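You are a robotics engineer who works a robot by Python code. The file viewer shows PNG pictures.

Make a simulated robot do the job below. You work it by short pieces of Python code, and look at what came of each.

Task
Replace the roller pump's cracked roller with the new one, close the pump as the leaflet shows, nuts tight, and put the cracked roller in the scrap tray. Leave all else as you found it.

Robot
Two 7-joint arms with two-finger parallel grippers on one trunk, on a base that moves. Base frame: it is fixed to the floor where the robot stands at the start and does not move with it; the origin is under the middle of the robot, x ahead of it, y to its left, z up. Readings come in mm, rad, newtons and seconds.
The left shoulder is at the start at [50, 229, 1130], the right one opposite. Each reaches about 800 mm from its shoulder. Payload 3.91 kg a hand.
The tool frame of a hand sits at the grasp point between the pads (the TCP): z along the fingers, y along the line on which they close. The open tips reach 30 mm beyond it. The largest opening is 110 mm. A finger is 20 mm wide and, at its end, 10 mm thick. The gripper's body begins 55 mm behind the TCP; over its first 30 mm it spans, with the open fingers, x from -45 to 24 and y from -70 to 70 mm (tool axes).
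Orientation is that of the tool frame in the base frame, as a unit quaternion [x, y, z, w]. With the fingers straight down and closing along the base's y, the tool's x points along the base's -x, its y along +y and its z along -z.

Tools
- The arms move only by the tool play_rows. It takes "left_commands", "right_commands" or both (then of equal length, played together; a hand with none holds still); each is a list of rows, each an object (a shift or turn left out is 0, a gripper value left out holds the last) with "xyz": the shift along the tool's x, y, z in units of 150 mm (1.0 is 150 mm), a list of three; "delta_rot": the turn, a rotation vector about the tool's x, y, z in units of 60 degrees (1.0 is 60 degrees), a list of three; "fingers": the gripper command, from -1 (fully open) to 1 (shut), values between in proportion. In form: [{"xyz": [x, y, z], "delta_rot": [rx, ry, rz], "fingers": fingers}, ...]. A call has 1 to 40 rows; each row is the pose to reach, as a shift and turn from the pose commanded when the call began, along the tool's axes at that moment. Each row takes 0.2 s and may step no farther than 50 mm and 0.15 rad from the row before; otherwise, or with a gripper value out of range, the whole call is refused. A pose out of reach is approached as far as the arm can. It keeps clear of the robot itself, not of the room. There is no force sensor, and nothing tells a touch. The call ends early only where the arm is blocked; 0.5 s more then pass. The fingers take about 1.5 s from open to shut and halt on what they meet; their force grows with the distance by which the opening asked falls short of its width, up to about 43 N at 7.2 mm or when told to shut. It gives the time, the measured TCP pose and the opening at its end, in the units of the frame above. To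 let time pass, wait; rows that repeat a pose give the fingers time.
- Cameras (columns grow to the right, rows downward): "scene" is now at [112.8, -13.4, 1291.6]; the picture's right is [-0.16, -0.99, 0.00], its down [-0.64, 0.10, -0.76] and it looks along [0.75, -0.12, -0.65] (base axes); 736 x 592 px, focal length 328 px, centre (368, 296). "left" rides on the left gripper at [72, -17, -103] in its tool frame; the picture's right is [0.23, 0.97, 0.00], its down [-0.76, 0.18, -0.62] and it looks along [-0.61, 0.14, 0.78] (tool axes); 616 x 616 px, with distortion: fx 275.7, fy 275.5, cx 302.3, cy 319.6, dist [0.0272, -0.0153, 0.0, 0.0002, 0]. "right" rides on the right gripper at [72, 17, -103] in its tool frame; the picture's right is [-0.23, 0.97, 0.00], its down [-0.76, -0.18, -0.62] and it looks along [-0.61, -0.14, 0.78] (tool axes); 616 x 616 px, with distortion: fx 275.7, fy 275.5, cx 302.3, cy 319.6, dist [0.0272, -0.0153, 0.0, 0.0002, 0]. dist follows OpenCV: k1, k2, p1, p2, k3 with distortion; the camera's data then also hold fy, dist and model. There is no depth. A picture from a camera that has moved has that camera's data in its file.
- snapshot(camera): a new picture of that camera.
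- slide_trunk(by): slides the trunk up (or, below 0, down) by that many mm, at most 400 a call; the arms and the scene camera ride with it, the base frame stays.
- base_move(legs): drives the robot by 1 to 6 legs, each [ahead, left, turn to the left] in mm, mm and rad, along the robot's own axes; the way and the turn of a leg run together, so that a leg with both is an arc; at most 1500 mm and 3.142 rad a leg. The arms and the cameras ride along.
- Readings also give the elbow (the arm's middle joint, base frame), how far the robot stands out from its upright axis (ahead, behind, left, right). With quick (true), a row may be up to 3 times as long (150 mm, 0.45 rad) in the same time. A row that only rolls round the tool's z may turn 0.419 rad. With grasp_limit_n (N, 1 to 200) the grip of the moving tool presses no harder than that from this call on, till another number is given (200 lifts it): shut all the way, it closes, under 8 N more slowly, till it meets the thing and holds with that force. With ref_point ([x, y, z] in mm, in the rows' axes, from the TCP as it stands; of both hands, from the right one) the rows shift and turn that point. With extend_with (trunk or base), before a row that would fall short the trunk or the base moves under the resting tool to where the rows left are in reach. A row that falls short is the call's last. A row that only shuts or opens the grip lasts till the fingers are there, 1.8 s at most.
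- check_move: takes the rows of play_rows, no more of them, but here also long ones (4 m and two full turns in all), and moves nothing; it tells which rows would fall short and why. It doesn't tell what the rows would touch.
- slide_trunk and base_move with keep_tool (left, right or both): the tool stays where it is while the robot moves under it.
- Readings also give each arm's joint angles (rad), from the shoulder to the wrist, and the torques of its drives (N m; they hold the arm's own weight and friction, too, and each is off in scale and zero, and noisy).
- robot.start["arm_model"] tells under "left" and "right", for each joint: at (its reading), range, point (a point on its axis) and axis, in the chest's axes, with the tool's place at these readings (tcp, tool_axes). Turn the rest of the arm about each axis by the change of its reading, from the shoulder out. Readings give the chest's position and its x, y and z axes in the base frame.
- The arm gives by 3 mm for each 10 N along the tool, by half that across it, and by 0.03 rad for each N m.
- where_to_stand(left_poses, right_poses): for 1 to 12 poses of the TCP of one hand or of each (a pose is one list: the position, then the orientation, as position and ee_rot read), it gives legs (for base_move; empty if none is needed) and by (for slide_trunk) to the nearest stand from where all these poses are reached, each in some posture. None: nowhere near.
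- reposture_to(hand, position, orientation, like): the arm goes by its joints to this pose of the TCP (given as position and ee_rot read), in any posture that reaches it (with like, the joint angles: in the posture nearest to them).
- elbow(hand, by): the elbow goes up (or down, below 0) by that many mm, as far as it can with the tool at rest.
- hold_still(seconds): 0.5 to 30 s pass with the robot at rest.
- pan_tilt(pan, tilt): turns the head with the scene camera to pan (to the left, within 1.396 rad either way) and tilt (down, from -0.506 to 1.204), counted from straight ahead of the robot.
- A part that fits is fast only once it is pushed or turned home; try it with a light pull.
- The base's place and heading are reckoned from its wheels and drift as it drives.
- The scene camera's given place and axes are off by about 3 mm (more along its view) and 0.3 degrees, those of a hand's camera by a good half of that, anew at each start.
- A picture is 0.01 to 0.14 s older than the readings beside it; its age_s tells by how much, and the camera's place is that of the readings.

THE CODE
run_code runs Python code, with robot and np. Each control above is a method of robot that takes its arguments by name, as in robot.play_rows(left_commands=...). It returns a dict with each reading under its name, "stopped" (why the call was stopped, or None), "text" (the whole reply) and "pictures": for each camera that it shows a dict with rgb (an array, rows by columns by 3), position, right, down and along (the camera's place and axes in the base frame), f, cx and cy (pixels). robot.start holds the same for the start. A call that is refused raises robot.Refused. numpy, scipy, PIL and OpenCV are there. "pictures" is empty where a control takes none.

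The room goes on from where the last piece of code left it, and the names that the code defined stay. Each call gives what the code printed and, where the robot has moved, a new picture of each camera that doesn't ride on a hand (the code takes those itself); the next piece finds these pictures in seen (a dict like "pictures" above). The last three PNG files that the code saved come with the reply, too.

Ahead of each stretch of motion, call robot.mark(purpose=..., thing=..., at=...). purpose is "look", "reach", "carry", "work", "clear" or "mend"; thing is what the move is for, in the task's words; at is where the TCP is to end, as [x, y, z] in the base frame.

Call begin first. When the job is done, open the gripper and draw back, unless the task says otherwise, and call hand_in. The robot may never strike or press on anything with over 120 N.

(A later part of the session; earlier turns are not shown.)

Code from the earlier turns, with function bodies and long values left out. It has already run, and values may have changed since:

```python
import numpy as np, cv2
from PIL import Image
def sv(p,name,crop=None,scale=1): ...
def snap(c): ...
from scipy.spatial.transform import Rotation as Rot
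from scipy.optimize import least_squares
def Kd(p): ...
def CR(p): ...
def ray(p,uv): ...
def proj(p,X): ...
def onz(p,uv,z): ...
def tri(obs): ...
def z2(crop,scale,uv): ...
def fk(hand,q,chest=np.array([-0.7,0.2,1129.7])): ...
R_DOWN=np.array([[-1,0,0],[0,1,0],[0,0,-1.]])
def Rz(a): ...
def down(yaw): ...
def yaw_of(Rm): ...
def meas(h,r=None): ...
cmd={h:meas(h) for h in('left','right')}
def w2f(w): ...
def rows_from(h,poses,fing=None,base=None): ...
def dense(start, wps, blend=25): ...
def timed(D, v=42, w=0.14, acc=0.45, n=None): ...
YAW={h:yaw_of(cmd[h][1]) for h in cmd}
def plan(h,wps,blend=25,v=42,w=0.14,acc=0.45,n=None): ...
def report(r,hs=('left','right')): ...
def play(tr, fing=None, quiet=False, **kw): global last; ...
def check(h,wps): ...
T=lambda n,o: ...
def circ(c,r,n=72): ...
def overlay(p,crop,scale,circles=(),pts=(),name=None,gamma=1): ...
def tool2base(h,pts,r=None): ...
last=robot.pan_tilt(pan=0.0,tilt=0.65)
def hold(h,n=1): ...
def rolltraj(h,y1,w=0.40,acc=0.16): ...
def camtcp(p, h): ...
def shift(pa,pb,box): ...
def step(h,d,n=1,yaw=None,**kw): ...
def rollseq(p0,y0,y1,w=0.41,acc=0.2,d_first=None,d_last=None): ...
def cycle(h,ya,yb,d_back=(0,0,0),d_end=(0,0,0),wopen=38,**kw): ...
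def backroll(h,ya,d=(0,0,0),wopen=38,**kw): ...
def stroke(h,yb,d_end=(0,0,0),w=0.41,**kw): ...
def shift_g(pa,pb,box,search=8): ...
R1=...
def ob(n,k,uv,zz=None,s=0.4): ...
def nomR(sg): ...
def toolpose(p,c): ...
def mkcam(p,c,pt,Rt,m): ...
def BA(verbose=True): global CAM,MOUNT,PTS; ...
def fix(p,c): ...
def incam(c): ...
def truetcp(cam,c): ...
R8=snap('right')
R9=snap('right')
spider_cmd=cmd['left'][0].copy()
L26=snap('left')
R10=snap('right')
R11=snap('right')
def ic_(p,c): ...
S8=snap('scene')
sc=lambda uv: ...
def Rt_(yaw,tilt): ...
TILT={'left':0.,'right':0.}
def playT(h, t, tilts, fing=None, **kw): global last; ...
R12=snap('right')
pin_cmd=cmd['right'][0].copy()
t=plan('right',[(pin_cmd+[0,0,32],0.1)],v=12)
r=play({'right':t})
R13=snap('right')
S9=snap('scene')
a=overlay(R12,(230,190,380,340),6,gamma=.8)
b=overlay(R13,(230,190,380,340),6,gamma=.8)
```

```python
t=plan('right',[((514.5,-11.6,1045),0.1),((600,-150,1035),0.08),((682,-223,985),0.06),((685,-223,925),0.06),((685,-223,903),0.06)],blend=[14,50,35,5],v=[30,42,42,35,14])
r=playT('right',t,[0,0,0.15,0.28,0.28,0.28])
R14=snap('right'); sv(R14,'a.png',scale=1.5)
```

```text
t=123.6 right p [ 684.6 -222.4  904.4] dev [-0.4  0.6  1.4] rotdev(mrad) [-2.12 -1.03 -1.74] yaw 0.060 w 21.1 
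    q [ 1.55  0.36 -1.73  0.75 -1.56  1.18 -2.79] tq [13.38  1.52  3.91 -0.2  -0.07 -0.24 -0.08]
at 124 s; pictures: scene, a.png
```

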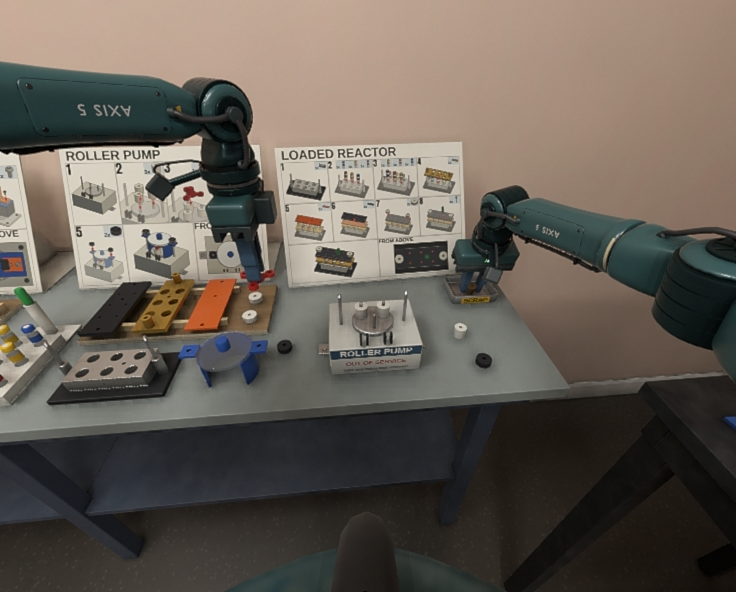

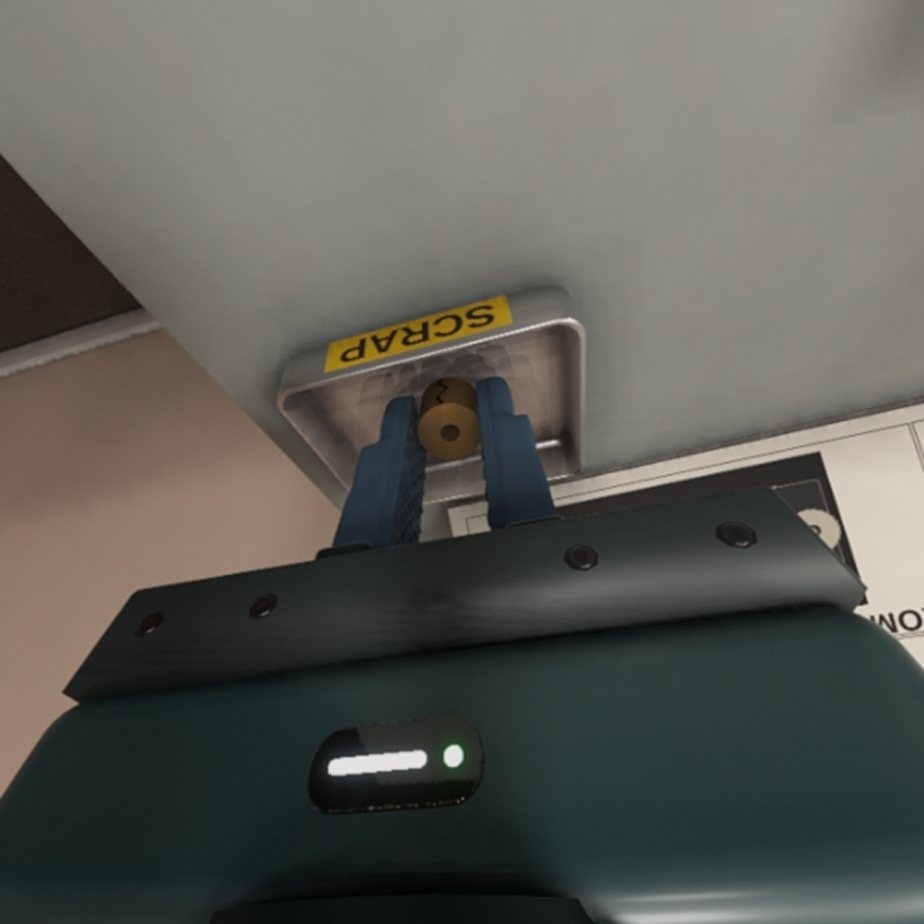

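```python
t=plan('right',[((685,-223,898.5),0.06)],v=4)
t=np.vstack([t,t[-1:]])
r=playT('right',t,[0.28,0.28],{len(t)-1:w2f(36)})
R15=snap('right')
robot.mark(purpose='reach',thing='new roller',at=[567.7,-174,925])
t=plan('right',[((674,-223,960),0.06),((567.7,-174.5,965),0.1),((567.7,-174.5,925),0.1)],blend=[28,25],v=[30,42,22])
r=playT('right',t,[0.28,0.28,0,0])
R16=snap('right'); S10=snap('scene')
sv(R15,'a.png',(200,180,400,340),5)
overlay(fix(R16,'R'),(220,190,380,350),7,[(PTS['roller'],11),(PTS['roller'],3.2),(PTS['roller']-[0,0,20],11)],name='b.png',gamma=.9);
```

```text
t=124.4 right p [ 684.4 -221.9  900.4] dev [-0.6  1.1  1.9] rotdev(mrad) [-2.12 -1.03 -1.74] yaw 0.060 w 36.2 
    q [ 1.55  0.35 -1.73  0.74 -1.56  1.18 -2.79] tq [13.19  1.57  3.44  0.38 -0.14 -0.26 -0.04]
t=126.5 right p [ 566.  -173.5  924.7] dev [-1.7  1.  -0.3] rotdev(mrad) [-3.79 -4.19  4.01] yaw 0.100 w 36.2 
    q [ 1.64  0.5  -1.76  1.25 -1.47  1.45 -2.51] tq [12.1   1.27  4.96  0.02 -0.13 -0.11 -0.01]
at 126 s; pictures: scene, a.png, b.png
```

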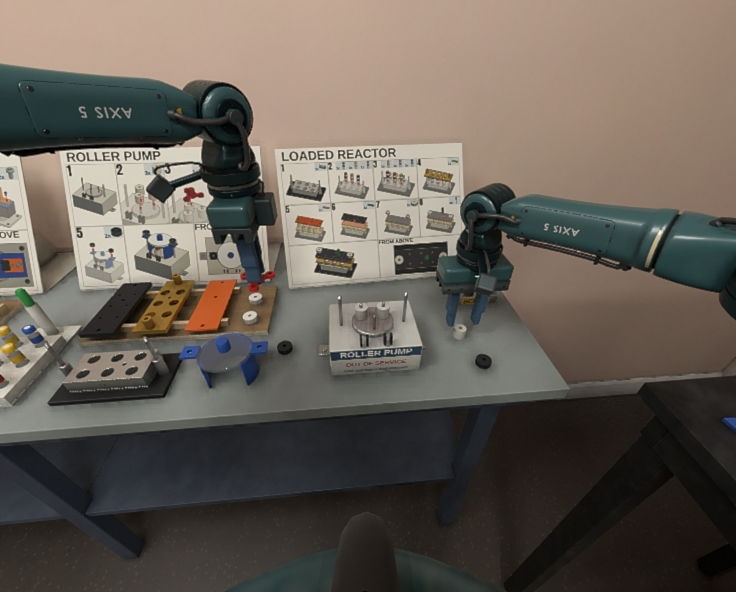

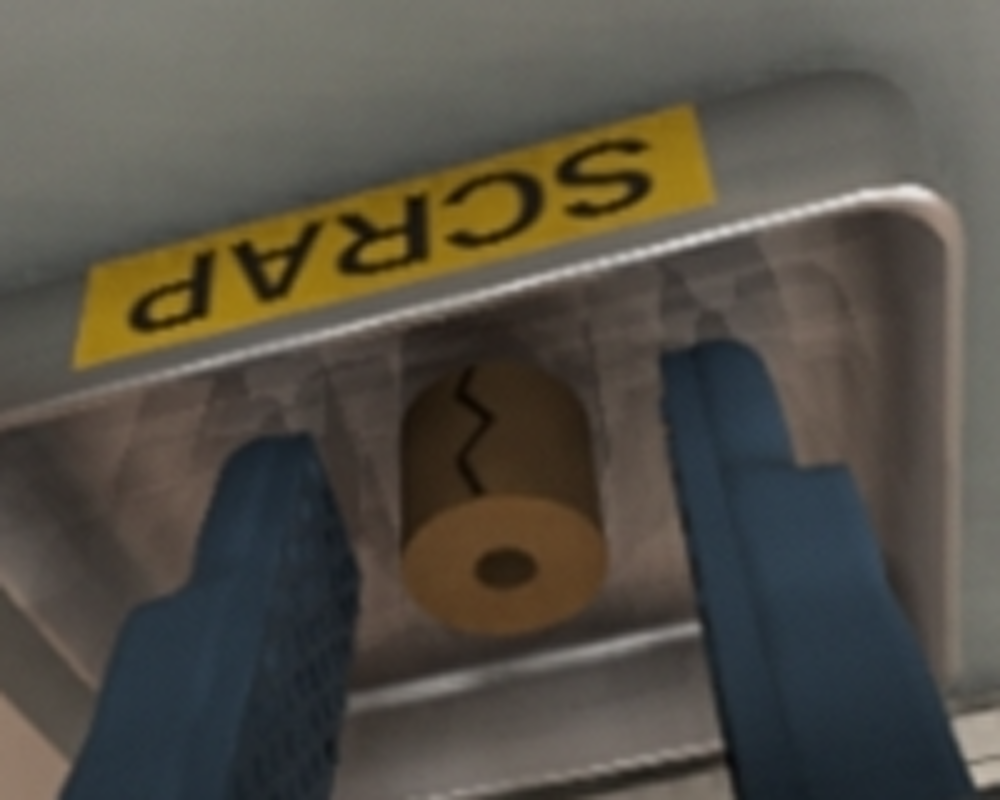

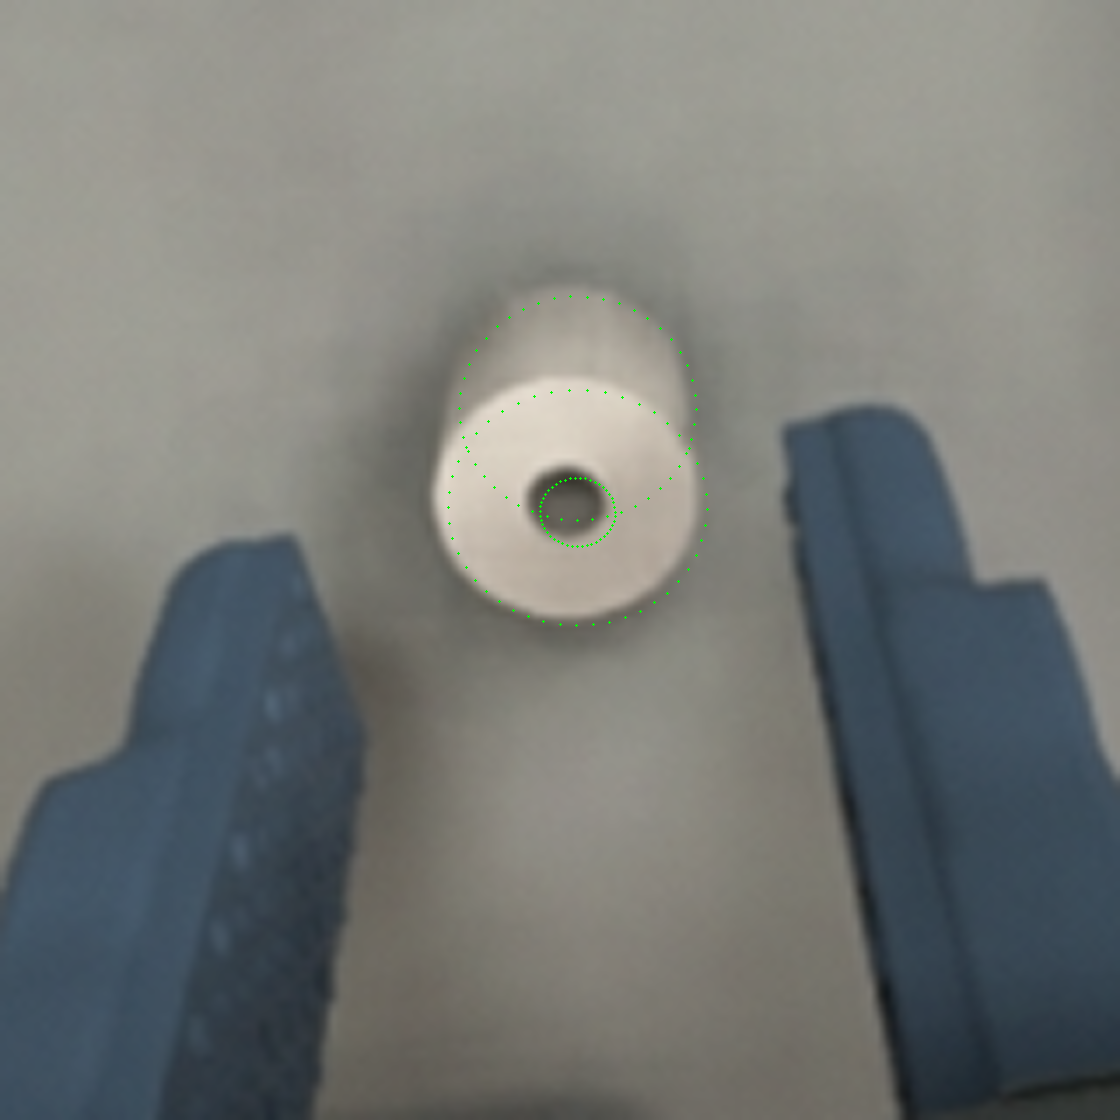

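```python
print(onz(incam('R'),z2((220,190),7,(567,502)),924.7-879))
robot.mark(purpose='reach',thing='new roller',at=[567.5,-174.3,894.5])
t=plan('right',[((567.7,-174.7,894.3),0.1)],v=14)
r=play({'right':t})
R17=snap('right'); zt=r['right_position'][2]
overlay(ic_(R17,'R'),(220,190,380,350),8,[((0,0,15.7),11),((0,0,35.7),11),((0,0,15.7),3.2)],name='a.png',gamma=.9);
```

```text
[-0.36 -0.01 45.7 ]
t=127.4 right p [ 566.7 -175.3  894.2] dev [-1.  -0.6 -0.1] rotdev(mrad) [-3.79 -4.19  4.01] yaw 0.100 w 36.2 
    q [ 1.59  0.49 -1.77  1.23 -1.5   1.4  -2.51] tq [11.71  0.14  5.02  0.37 -0.15 -0.09 -0.03]
at 127 s; pictures: scene, a.png
```

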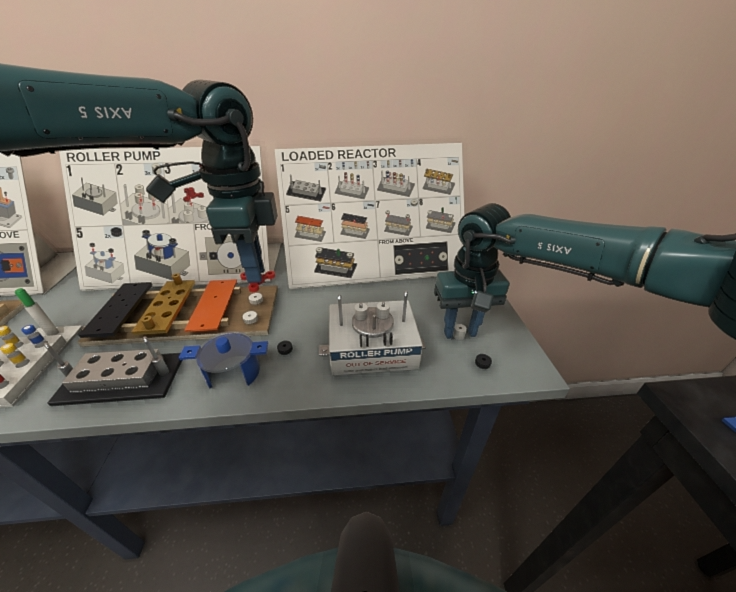

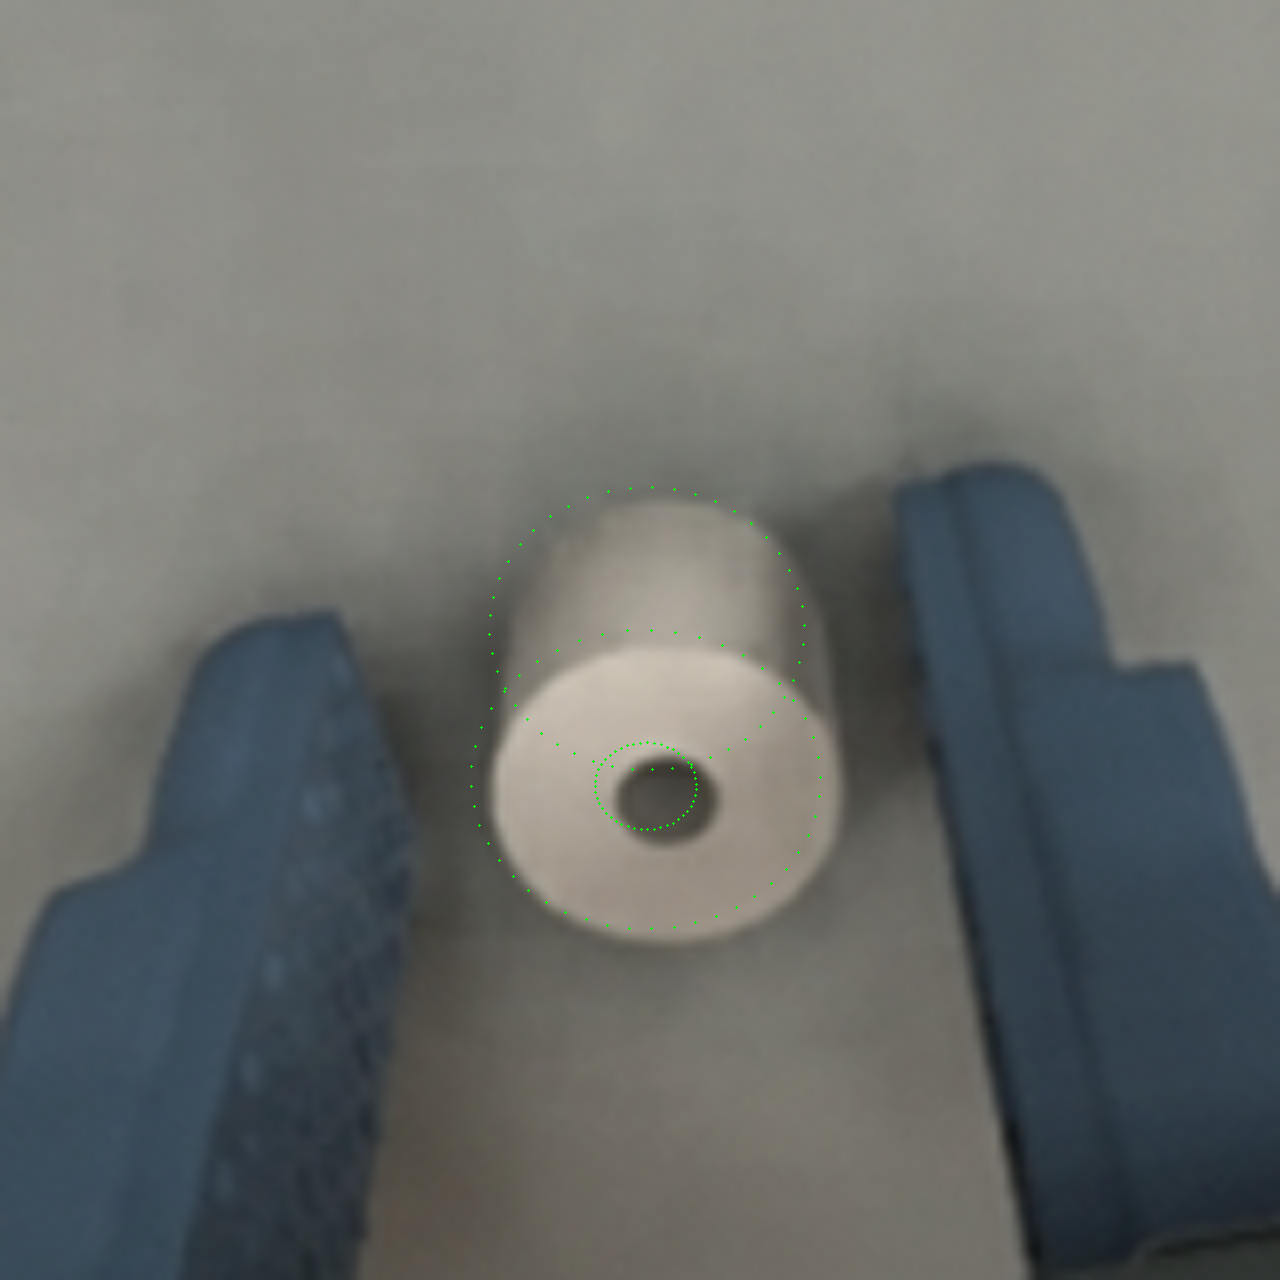

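```python
robot.mark(purpose='carry',thing='new roller',at=[514,-11,962])
r=play({'right':hold('right')},{'right':{0:w2f(16.5)}})
R18=snap('right')
def edgefit(p,c,X0,rad,sign=None,span=3.5,arc=None,fitz=True,chan=None):
    # fits a horizontal circle of known radius (tool frame) to the strongest edge
    cam=incam(c); g=p['rgb'].astype(np.float32); g=g.mean(2) if chan is None else g@np.array(chan,np.float32)
    from scipy.ndimage import map_coordinates,gaussian_filter
    g=gaussian_filter(g,0.6); X=np.array(X0,float)
    a=np.linspace(0,2*np.pi,90,endpoint=False) if arc is None else arc
    cp=lambda X,r_: proj(cam,np.c_[X[0]+r_*np.cos(a),X[1]+r_*np.sin(a),np.full(len(a),X[2])])
    for it in range(3):
        u=cp(X,rad); n=cp(X,rad+.1)-u; tg=np.gradient(u,axis=0); nn=np.c_[tg[:,1],-tg[:,0]]; nn*=np.sign((nn*n).sum(1))[:,None]; n=nn/np.linalg.norm(nn,axis=1)[:,None]
        s=np.linspace(-span,span,71); P=u[:,None]+s[None,:,None]*n[:,None]
        v=map_coordinates(g,[P[...,1],P[...,0]],order=3); d=np.gradient(v,axis=1); d=np.abs(d) if sign is None else d*sign
        k=d.argmax(1); E=u+s[k][:,None]*n; wt=np.sqrt(np.clip(d.max(1),0,None)/d.max())
        f=lambda x: wt*((cp(np.r_[x[:2],x[2] if fitz else X[2]],rad if fitz else x[2])-E)*n).sum(1)
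        sol=least_squares(f,np.r_[X[:2],X[2] if fitz else rad],loss='cauchy',f_scale=.2)
        if fitz: X=sol.x
        else: X[:2]=sol.x[:2]; rad=sol.x[2]
        span=max(2,span*.7)
    return X,rad
print('cracked',edgefit(R11,'R',(0,0,15.7),11,sign=-1,chan=(1,0,-1)),edgefit(R11,'R',(0,0,15.7),11,sign=-1,chan=(1,0,-1),fitz=False))
print('new open',edgefit(R17,'R',(-1.2,1,15.7),11,sign=-1),edgefit(R17,'R',(-1.2,1,15.7),11,sign=-1,fitz=False))
print('new far',edgefit(R16,'R',(-.4,0,45.7),11,sign=-1),edgefit(R16,'R',(-.4,0,45.7),11,sign=-1,fitz=False))
print('new held',edgefit(R18,'R',(-1.2,0,15.7),11,sign=-1),edgefit(R18,'R',(-1.2,0,15.7),3.2,sign=1,fitz=False))
print('cracked held',edgefit(R13,'R',(0,0,15.7),3.2,sign=1,fitz=False))
t=plan('right',[((567.7,-174.7,1000),0.1),((530,-80,1045),0.1),((513.6,-11.4,1042),0.1),((513.6,-11.4,996),0.1)],blend=[35,35,14],v=[35,42,42,18])
print(t[:,:3])
```

```text
t=128.5 right p [ 566.6 -175.   893.9] dev [-1.1 -0.3 -0.4] rotdev(mrad) [-3.79 -4.19  4.01] yaw 0.100 w 21.0 
    q [ 1.59  0.49 -1.77  1.23 -1.5   1.4  -2.51] tq [12.03  0.71  5.15  0.04 -0.06  0.04 -0.02]
cracked (array([ 0.24,  0.11, 15.84]), 11) (array([ 0.32,  0.13, 15.7 ]), np.float64(10.986708416887916))
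new open (array([-1.1 ,  1.09, 15.41]), 11) (array([-1.27,  1.05, 15.7 ]), np.float64(11.026746667295317))
new far (array([-0.25, -0.11, 45.49]), 11) (array([-0.35, -0.14, 45.7 ]), np.float64(11.01580577263356))
new held (array([-1.43, -0.47, 15.73]), 11) (array([-1.5 , -0.47, 15.7 ]), np.float64(3.2928196803112804))
cracked held (array([-0.03, -0.29, 15.7 ]), np.float64(3.292066548137211))
[[ 567.7  -174.7   903.13]
 [ 567.7  -174.7   929.37]
 [ 567.7  -174.7   962.03]
 [ 565.05 -168.04  993.43]
 [ 554.19 -140.76 1016.13]
 [ 540.93 -107.43 1031.94]
 [ 528.75  -71.79 1042.31]
 [ 519.33  -35.38 1043.05]
 [ 514.25  -14.1  1037.81]
 [ 513.6   -11.4  1021.59]
 [ 513.6   -11.4  1004.79]
 [ 513.6   -11.4   996.  ]]
at 129 s; pictures: scene
```

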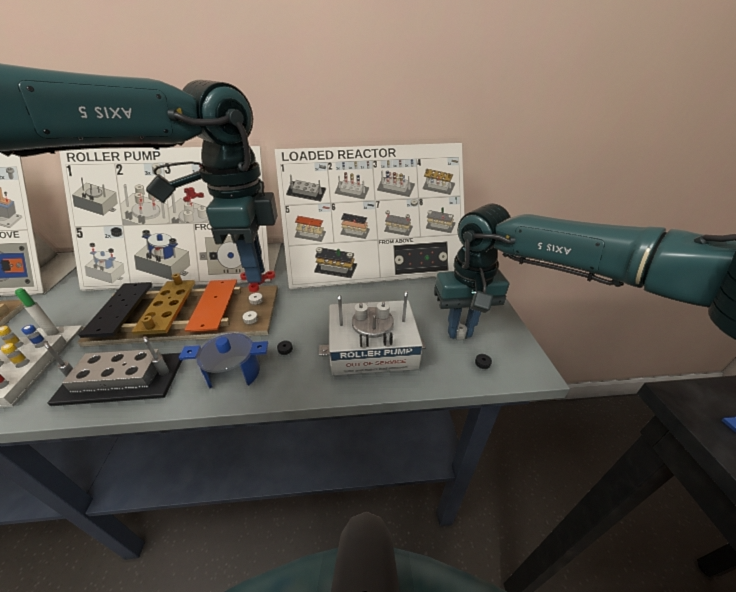

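```python
t=plan('right',[((567.7,-174.7,1000),0.1),((530,-80,1045),0.1),((513.0,-11.2,1042),0.1),((513.0,-11.2,994),0.1)],blend=[35,35,14],v=[35,42,42,16])
r=play({'right':t})
R19=snap('right')
print(edgefit(R19,'R',(-1.4,-.4,15.7),3.2,sign=1,fitz=False))
a=overlay(R10,(235,160,345,280),8,gamma=.9); b=overlay(R19,(235,170,345,290),8,gamma=.9)
Image.fromarray(np.hstack([a,b])).save('a.png')
a=overlay(R13,(235,170,345,290),8,gamma=.9)
Image.fromarray(np.hstack([a,b])).save('b.png')
```

```text
t=131.3 right p [512.1  -9.9 994.3] dev [-0.9  1.3  0.3] rotdev(mrad) [-2.2   3.89  2.01] yaw 0.100 w 21.0 
    q [ 1.77  0.18 -1.7   1.27 -1.36  1.54 -2.17] tq [11.42  2.25  4.97 -0.46 -0.1  -0.09 -0.05]
(array([-1.53, -0.46, 15.7 ]), np.float64(3.271893860722841))
at 131 s; pictures: scene, a.png, b.png
```

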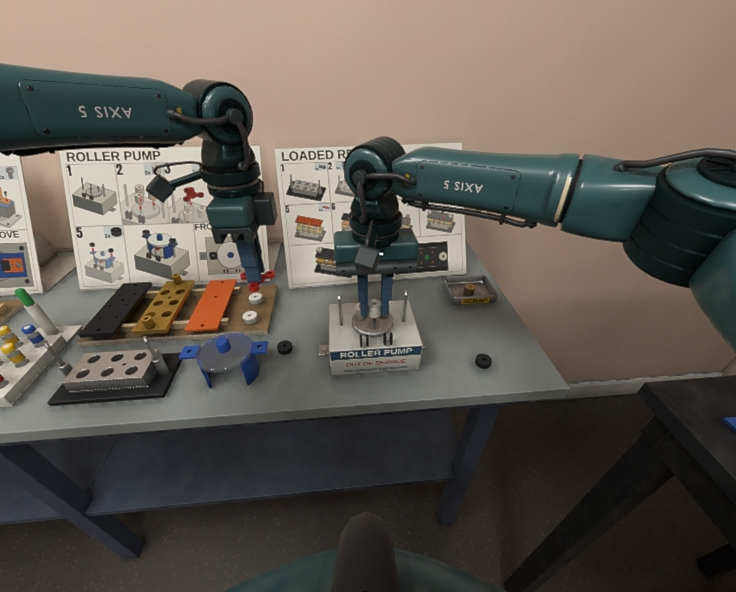

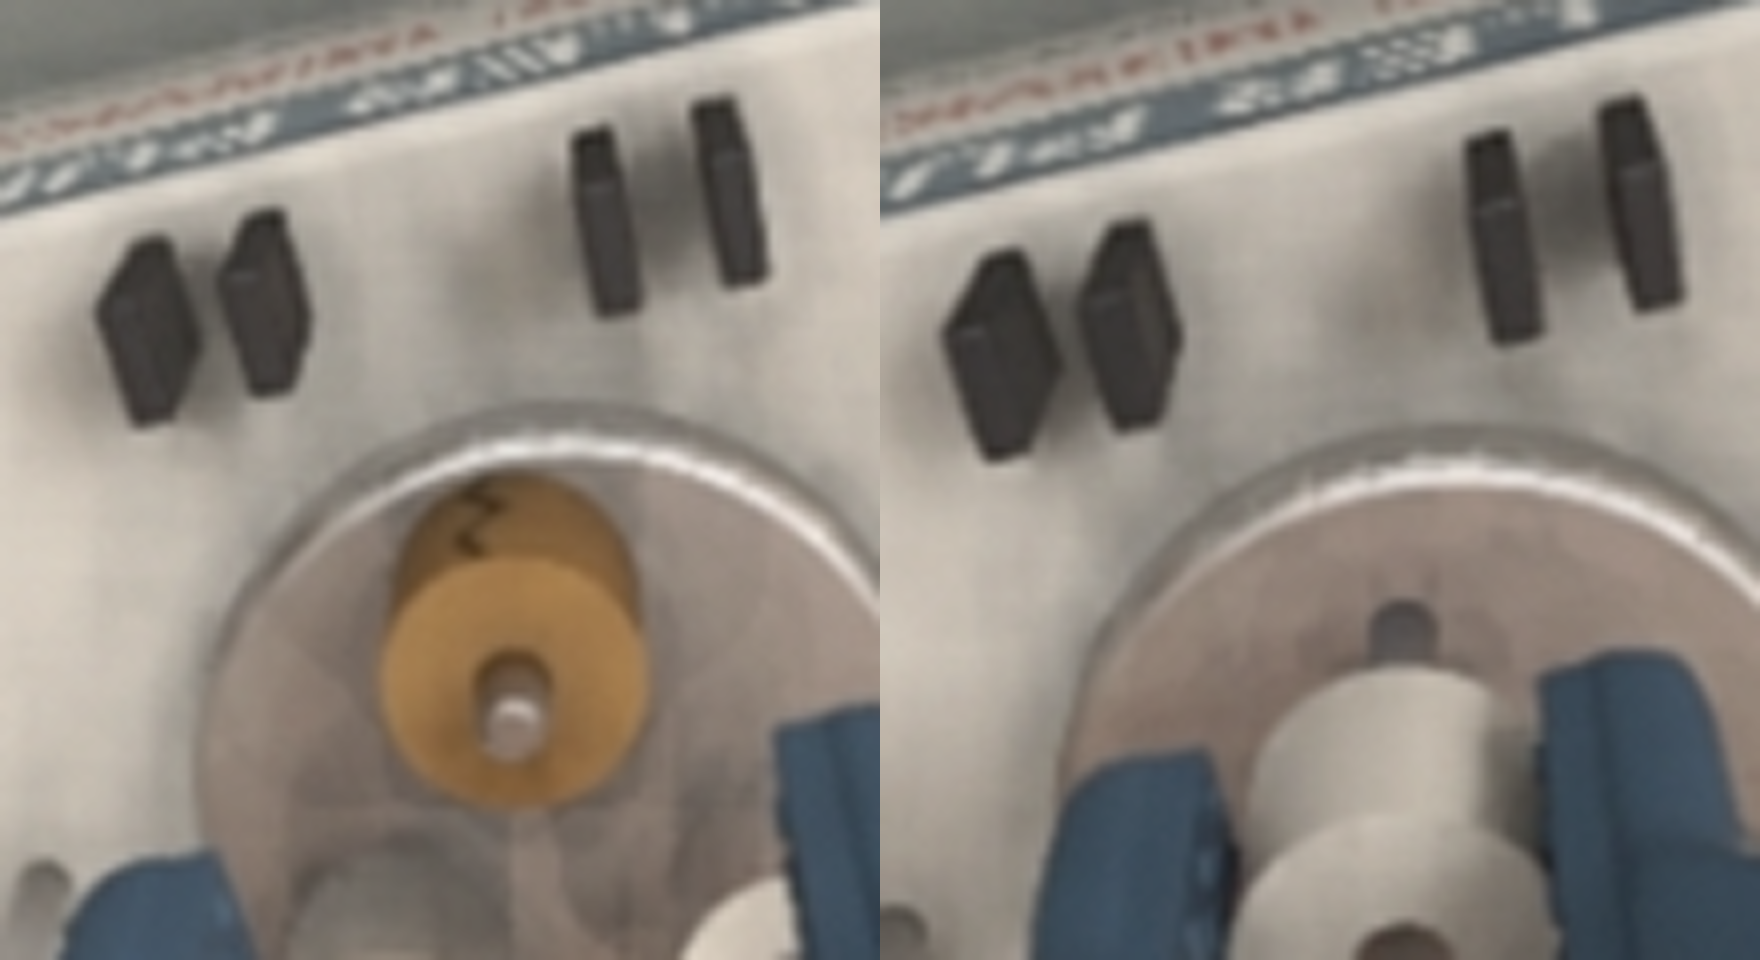

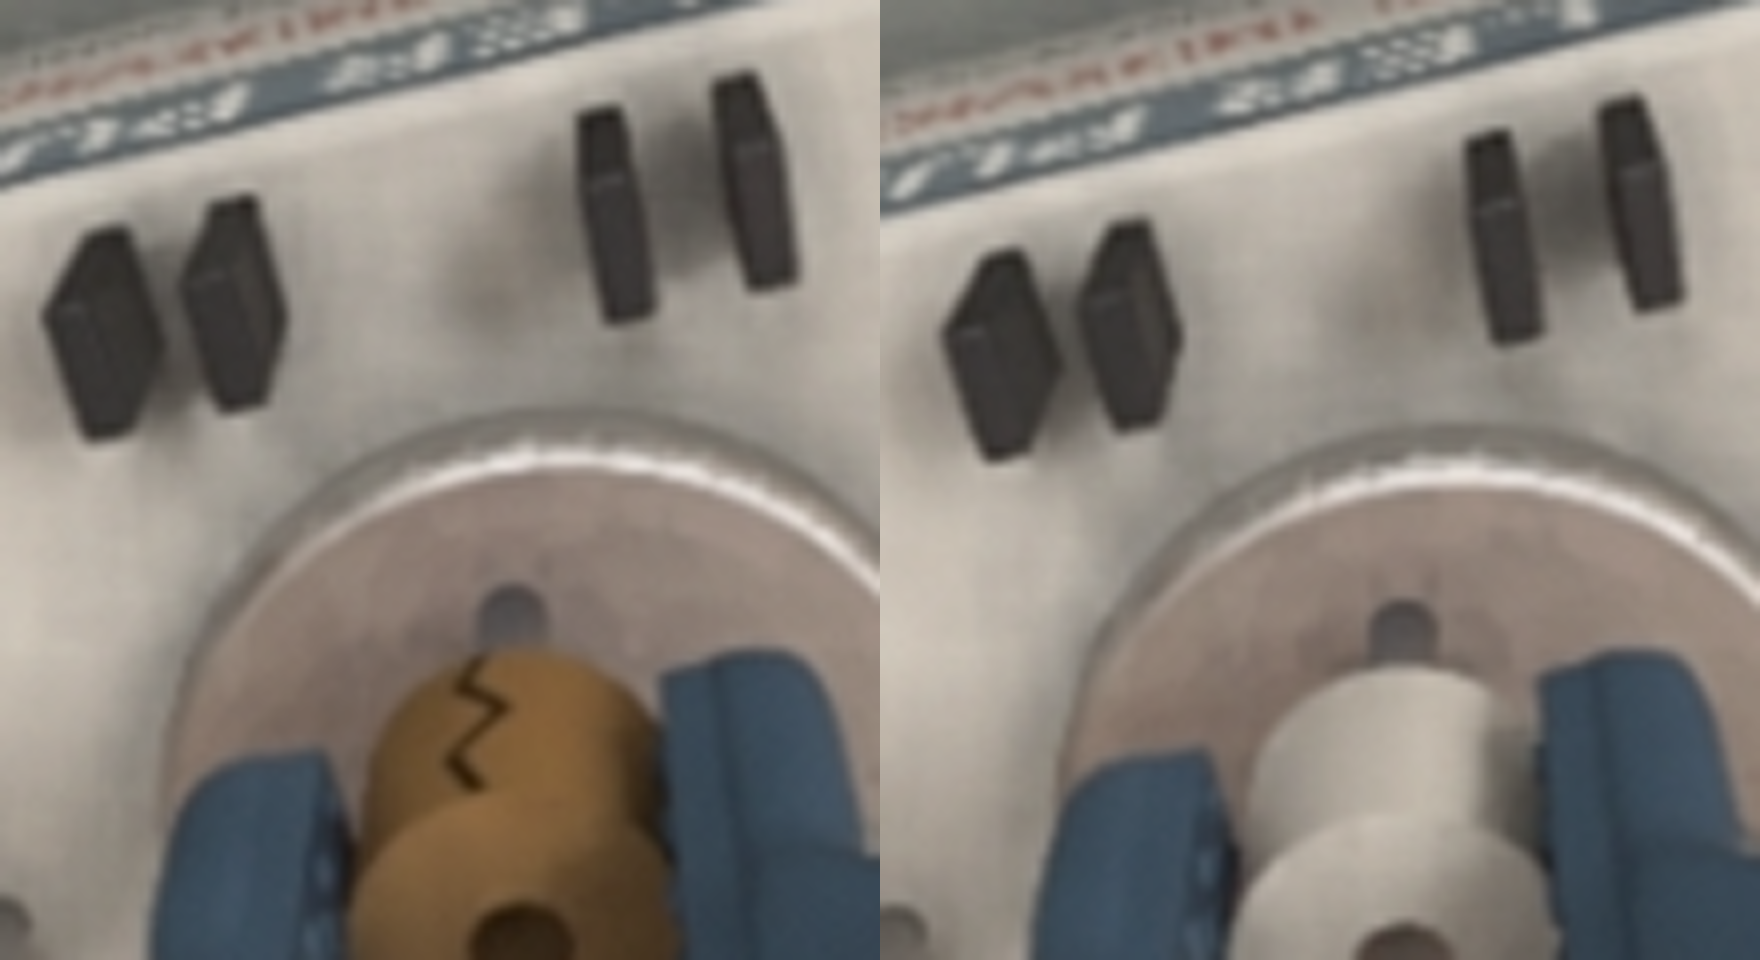

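```python
print('foot',onz(incam('R'),z2((235,170),8,(523,633)),67.3))
D={'R10':(R10,(235,160),[(152,424),(271,396),(619,316),(745,285),(153,236),(268,209),(592,128),(714,97),(512,735)]),
   'R11':(R11,(220,190),[(170,452),(328,417),(790,319),(958,277),(175,194),(322,158),(748,60),(906,20),(646,852)]),
   'R19':(R19,(235,170),[(124,461),(257,431),(641,343),(781,309),(127,249),(252,220),(608,132),(742,97)])}
def miniBA(D,c,zs):
    ks=list(D); n=max(len(D[k][2]) for k in ks); TP={k:toolpose(D[k][0],c) for k in ks}
    uv={k:[z2(D[k][1],8,u) for u in D[k][2]] for k in ks}
    X0=[tri([(fix(D[k][0],c),uv[k][i]) for k in ks if i<len(uv[k])])[0] for i in range(n)]
    def un(x):
        d=x[:6*len(ks)].reshape(-1,6); return {k:(TP[k][0]+d[i,:3],Rot.from_rotvec(d[i,3:]*1e-3).as_matrix()@TP[k][1]) for i,k in enumerate(ks)},x[6*len(ks):].reshape(-1,3),d
    def res(x):
        ps,P,d=un(x); o=[(d/[.6,.6,.6,2,2,2]).ravel(),[(P[i,2]-z)/.7 for i,z in zs.items()]]
        for k in ks: o.append(((proj(mkcam(D[k][0],c,*ps[k],MOUNT[c]),P[:len(uv[k])])-np.array(uv[k]))/.25).ravel())
        return np.concatenate(o)
    s=least_squares(res,np.r_[np.zeros(6*len(ks)),np.ravel(X0)]); ps,P,d=un(s.x); print('cost',s.cost); return ps,P
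ps,P=miniBA(D,'R',{8:954.4})
print(P)
for k in ps: print(k,ps[k][0],'pin in tool',ps[k][1].T@(P[8]-ps[k][0]))
```

```text
foot [-2.   -0.89 67.3 ]
cost 4.189936212998868
[[491.03 -36.7  942.18]
 [490.25 -27.02 941.75]
 [487.39   0.53 942.96]
 [486.86  10.25 941.3 ]
 [481.16 -36.49 925.94]
 [480.67 -27.16 924.32]
 [477.78  -0.28 926.03]
 [477.18   9.45 924.25]
 [514.65 -11.23 954.5 ]]
R10 [ 513.16   -9.65 1016.59] pin in tool [-1.38 -1.57 62.09]
R11 [514.   -11.18 963.79] pin in tool [-0.65 -0.12  9.29]
R19 [511.85 -10.56 995.13] pin in tool [-2.8  -0.96 40.62]
at 131 s; pictures: none, as the robot has not moved
```

```python
t=plan('right',[((513.3,-11.4,984),0.1)],v=4)
r=play({'right':t})
R20=snap('right')
print(edgefit(R20,'R',(-1.4,-.4,15.7),3.2,sign=1,fitz=False))
overlay(R20,(235,170,365,330),7,gamma=.9,name='a.png');
```

```text
t=132.2 right p [514.2 -10.5 985.2] dev [0.9 0.9 1.2] rotdev(mrad) [-4.19  3.79  2.01] yaw 0.100 w 21.0 
    q [ 1.75  0.18 -1.71  1.28 -1.37  1.52 -2.16] tq [11.2   1.94  5.24  0.23  0.12 -0.1  -0.03]
(array([-1.52, -0.45, 15.7 ]), np.float64(3.2696945119764504))
at 132 s; pictures: scene, a.png
```

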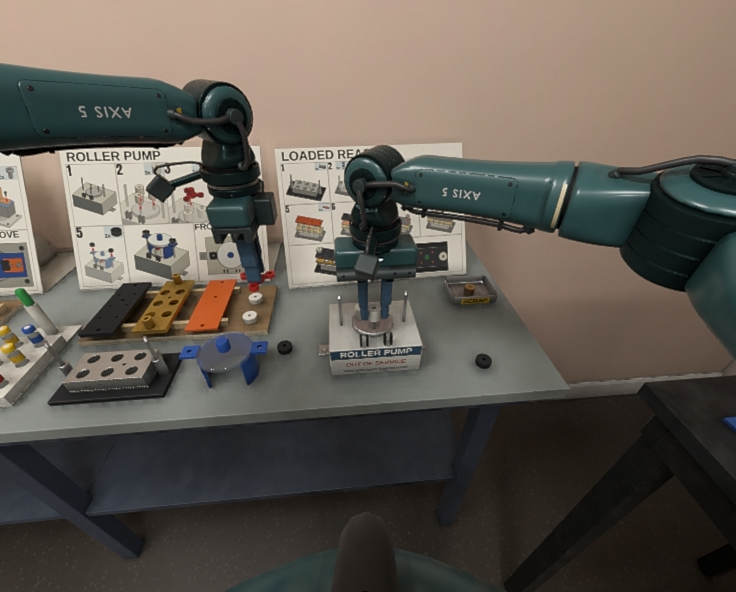

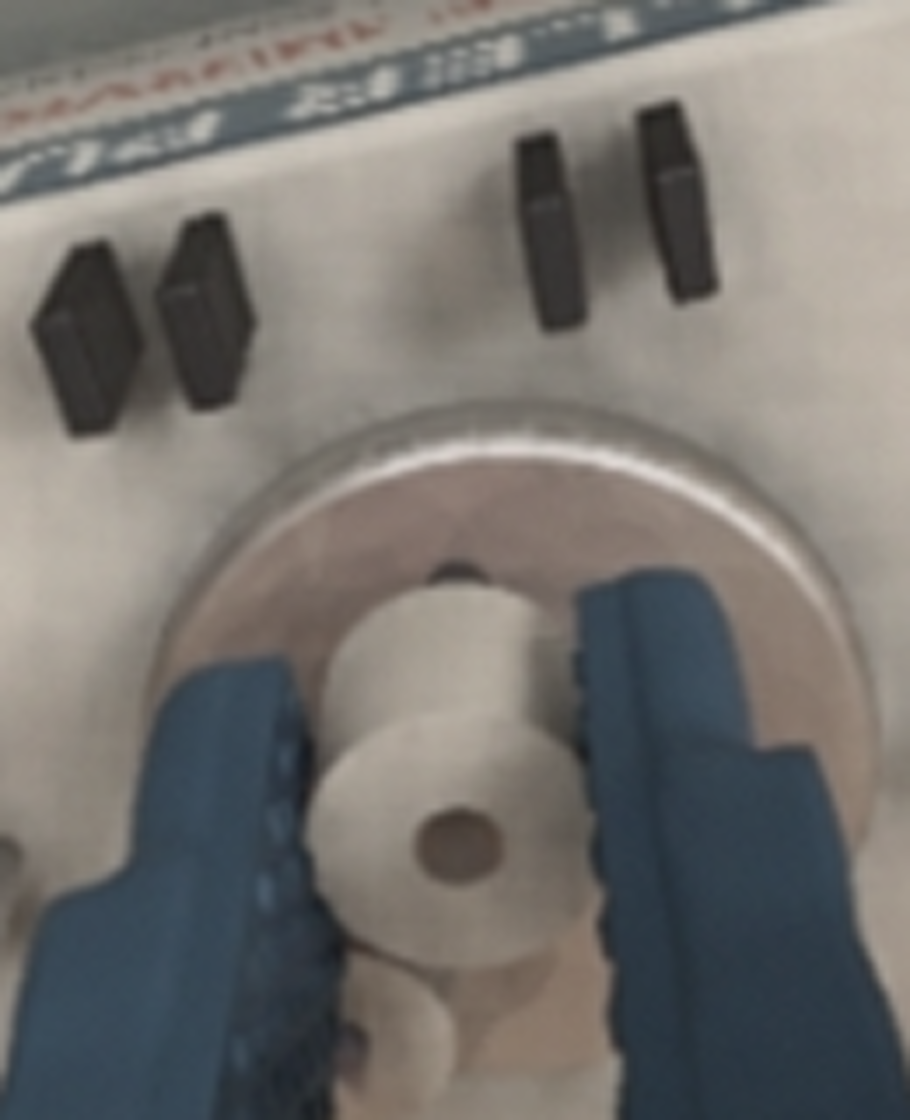

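```python
t=plan('right',[((513.2,-11.2,961),0.1)],v=8)
r=play({'right':t})
R21=snap('right')
print(edgefit(R21,'R',(-1.4,-.4,15.7),11,sign=-1))
a=overlay(R12,(230,190,380,340),6,gamma=.8); b=overlay(R21,(230,190,380,340),6,gamma=.8)
Image.fromarray(np.hstack([a,b])).save('a.png')
```

```text
t=133.3 right p [512.1 -11.1 961.7] dev [-1.1  0.1  0.7] rotdev(mrad) [-2.1   1.9   2.01] yaw 0.100 w 21.0 
    q [ 1.72  0.18 -1.73  1.29 -1.4   1.49 -2.15] tq [11.11  0.94  4.59  0.38  0.33  0.29 -0.02]
(array([-1.55, -0.56, 15.94]), 11)
at 133 s; pictures: scene, a.png
```

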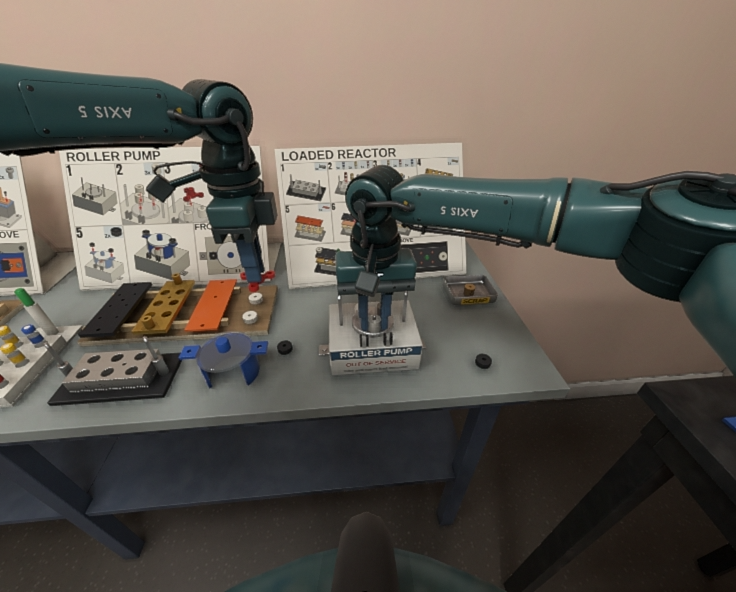

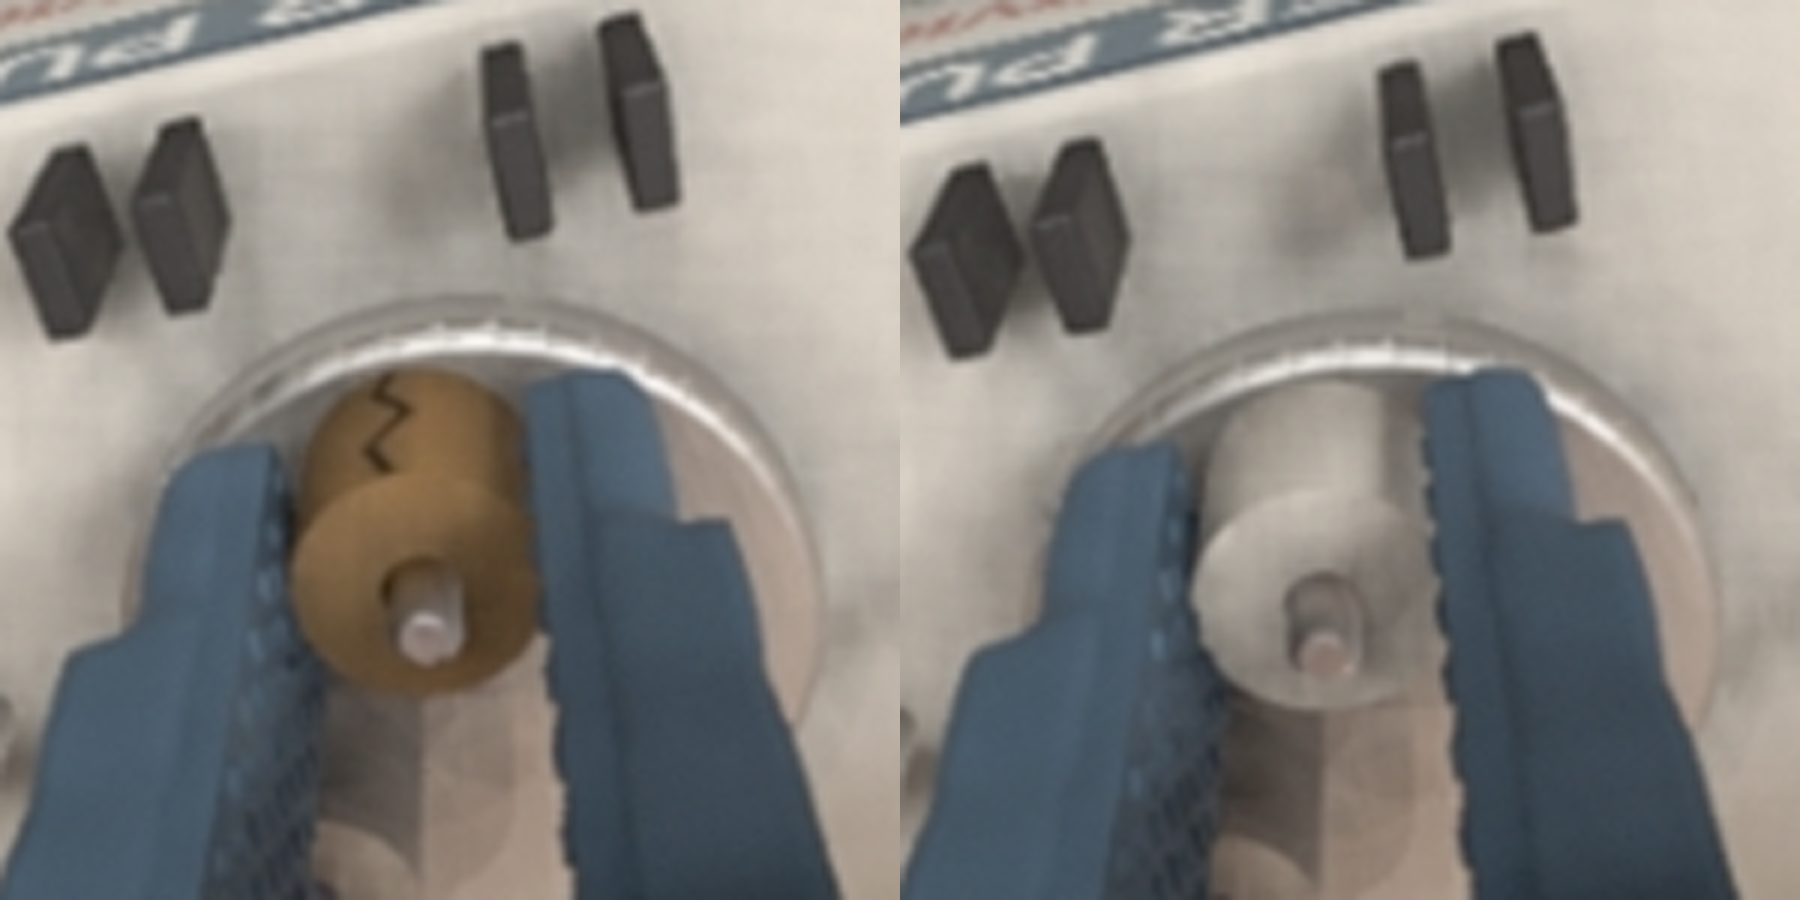

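```python
robot.mark(purpose='clear',thing='new roller',at=[495.5,-199.5,1000])
r=play({'right':hold('right')},{'right':{0:w2f(38)}},quiet=True)
R22=snap('right')
tr=plan('right',[((513.2,-11.2,1040),0.1),((495.8,-199.8,1035),0.55),((495.8,-199.8,985),0.62)],blend=[16,35],v=[28,42,30])
tl=plan('left',[((535.7,-7.9,1050),4.8),(spider_cmd+[0,0,12],4.8)],blend=14,v=[40,14])
tl=np.vstack([hold('left',6),tl])
N=max(len(tl),len(tr)); gaps=[round(tl[min(i,len(tl)-1),1]-tr[min(i,len(tr)-1),1]) for i in range(N)]; print(gaps)
assert min(gaps)>175
robot.mark(purpose='carry',thing='red spider',at=[536,-8.4,987])
r=play({'left':tl,'right':tr})
L27=snap('left')
a=overlay(L26,(230,140,380,340),6,gamma=.8); b=overlay(L27,(230,140,380,340),6,gamma=.8)
Image.fromarray(np.hstack([a,b])).save('a.png')
print('spider',shift_g(L26,L27,(318,222,350,255))); print('stud',shift_g(L26,L27,(322,155,346,182)),'clip',shift_g(L26,L27,(210,180,238,210)),'rim',shift_g(L26,L27,(250,180,310,215)))
```

```text
[181, 181, 181, 194, 231, 270, 299, 308, 291, 253, 216, 196, 192, 192, 192, 192]
t=137.7 left p [535.5  -7.1 998.6] dev [-0.2  0.8 -0.2] rotdev(mrad) [ 2.7   2.95 -1.32] yaw 4.800 w 14.4 
    q [ 1.94  0.02 -2.03  1.08 -1.02  1.39  2.57] tq [19.36  1.54  4.54 -3.02 -0.12 -0.08  0.11]
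t=137.7 right p [ 494.7 -198.9  985.6] dev [-1.1  0.9  0.6] rotdev(mrad) [-5.71 -1.83 -2.42] yaw 0.620 w 38.0 
    q [ 1.77  0.73 -1.7   1.63 -1.43  1.57 -2.87] tq [10.29  0.07  5.39 -0.13 -0.02  0.04 -0.04]
spider (array([-0.16,  0.05], dtype=float32), 0.993)
stud (array([-1.4 , -0.61], dtype=float32), 0.99) clip (array([-0.71, -0.37], dtype=float32), 0.993) rim (array([-0.66, -0.3 ], dtype=float32), 0.986)
at 138 s; pictures: scene, a.png
```

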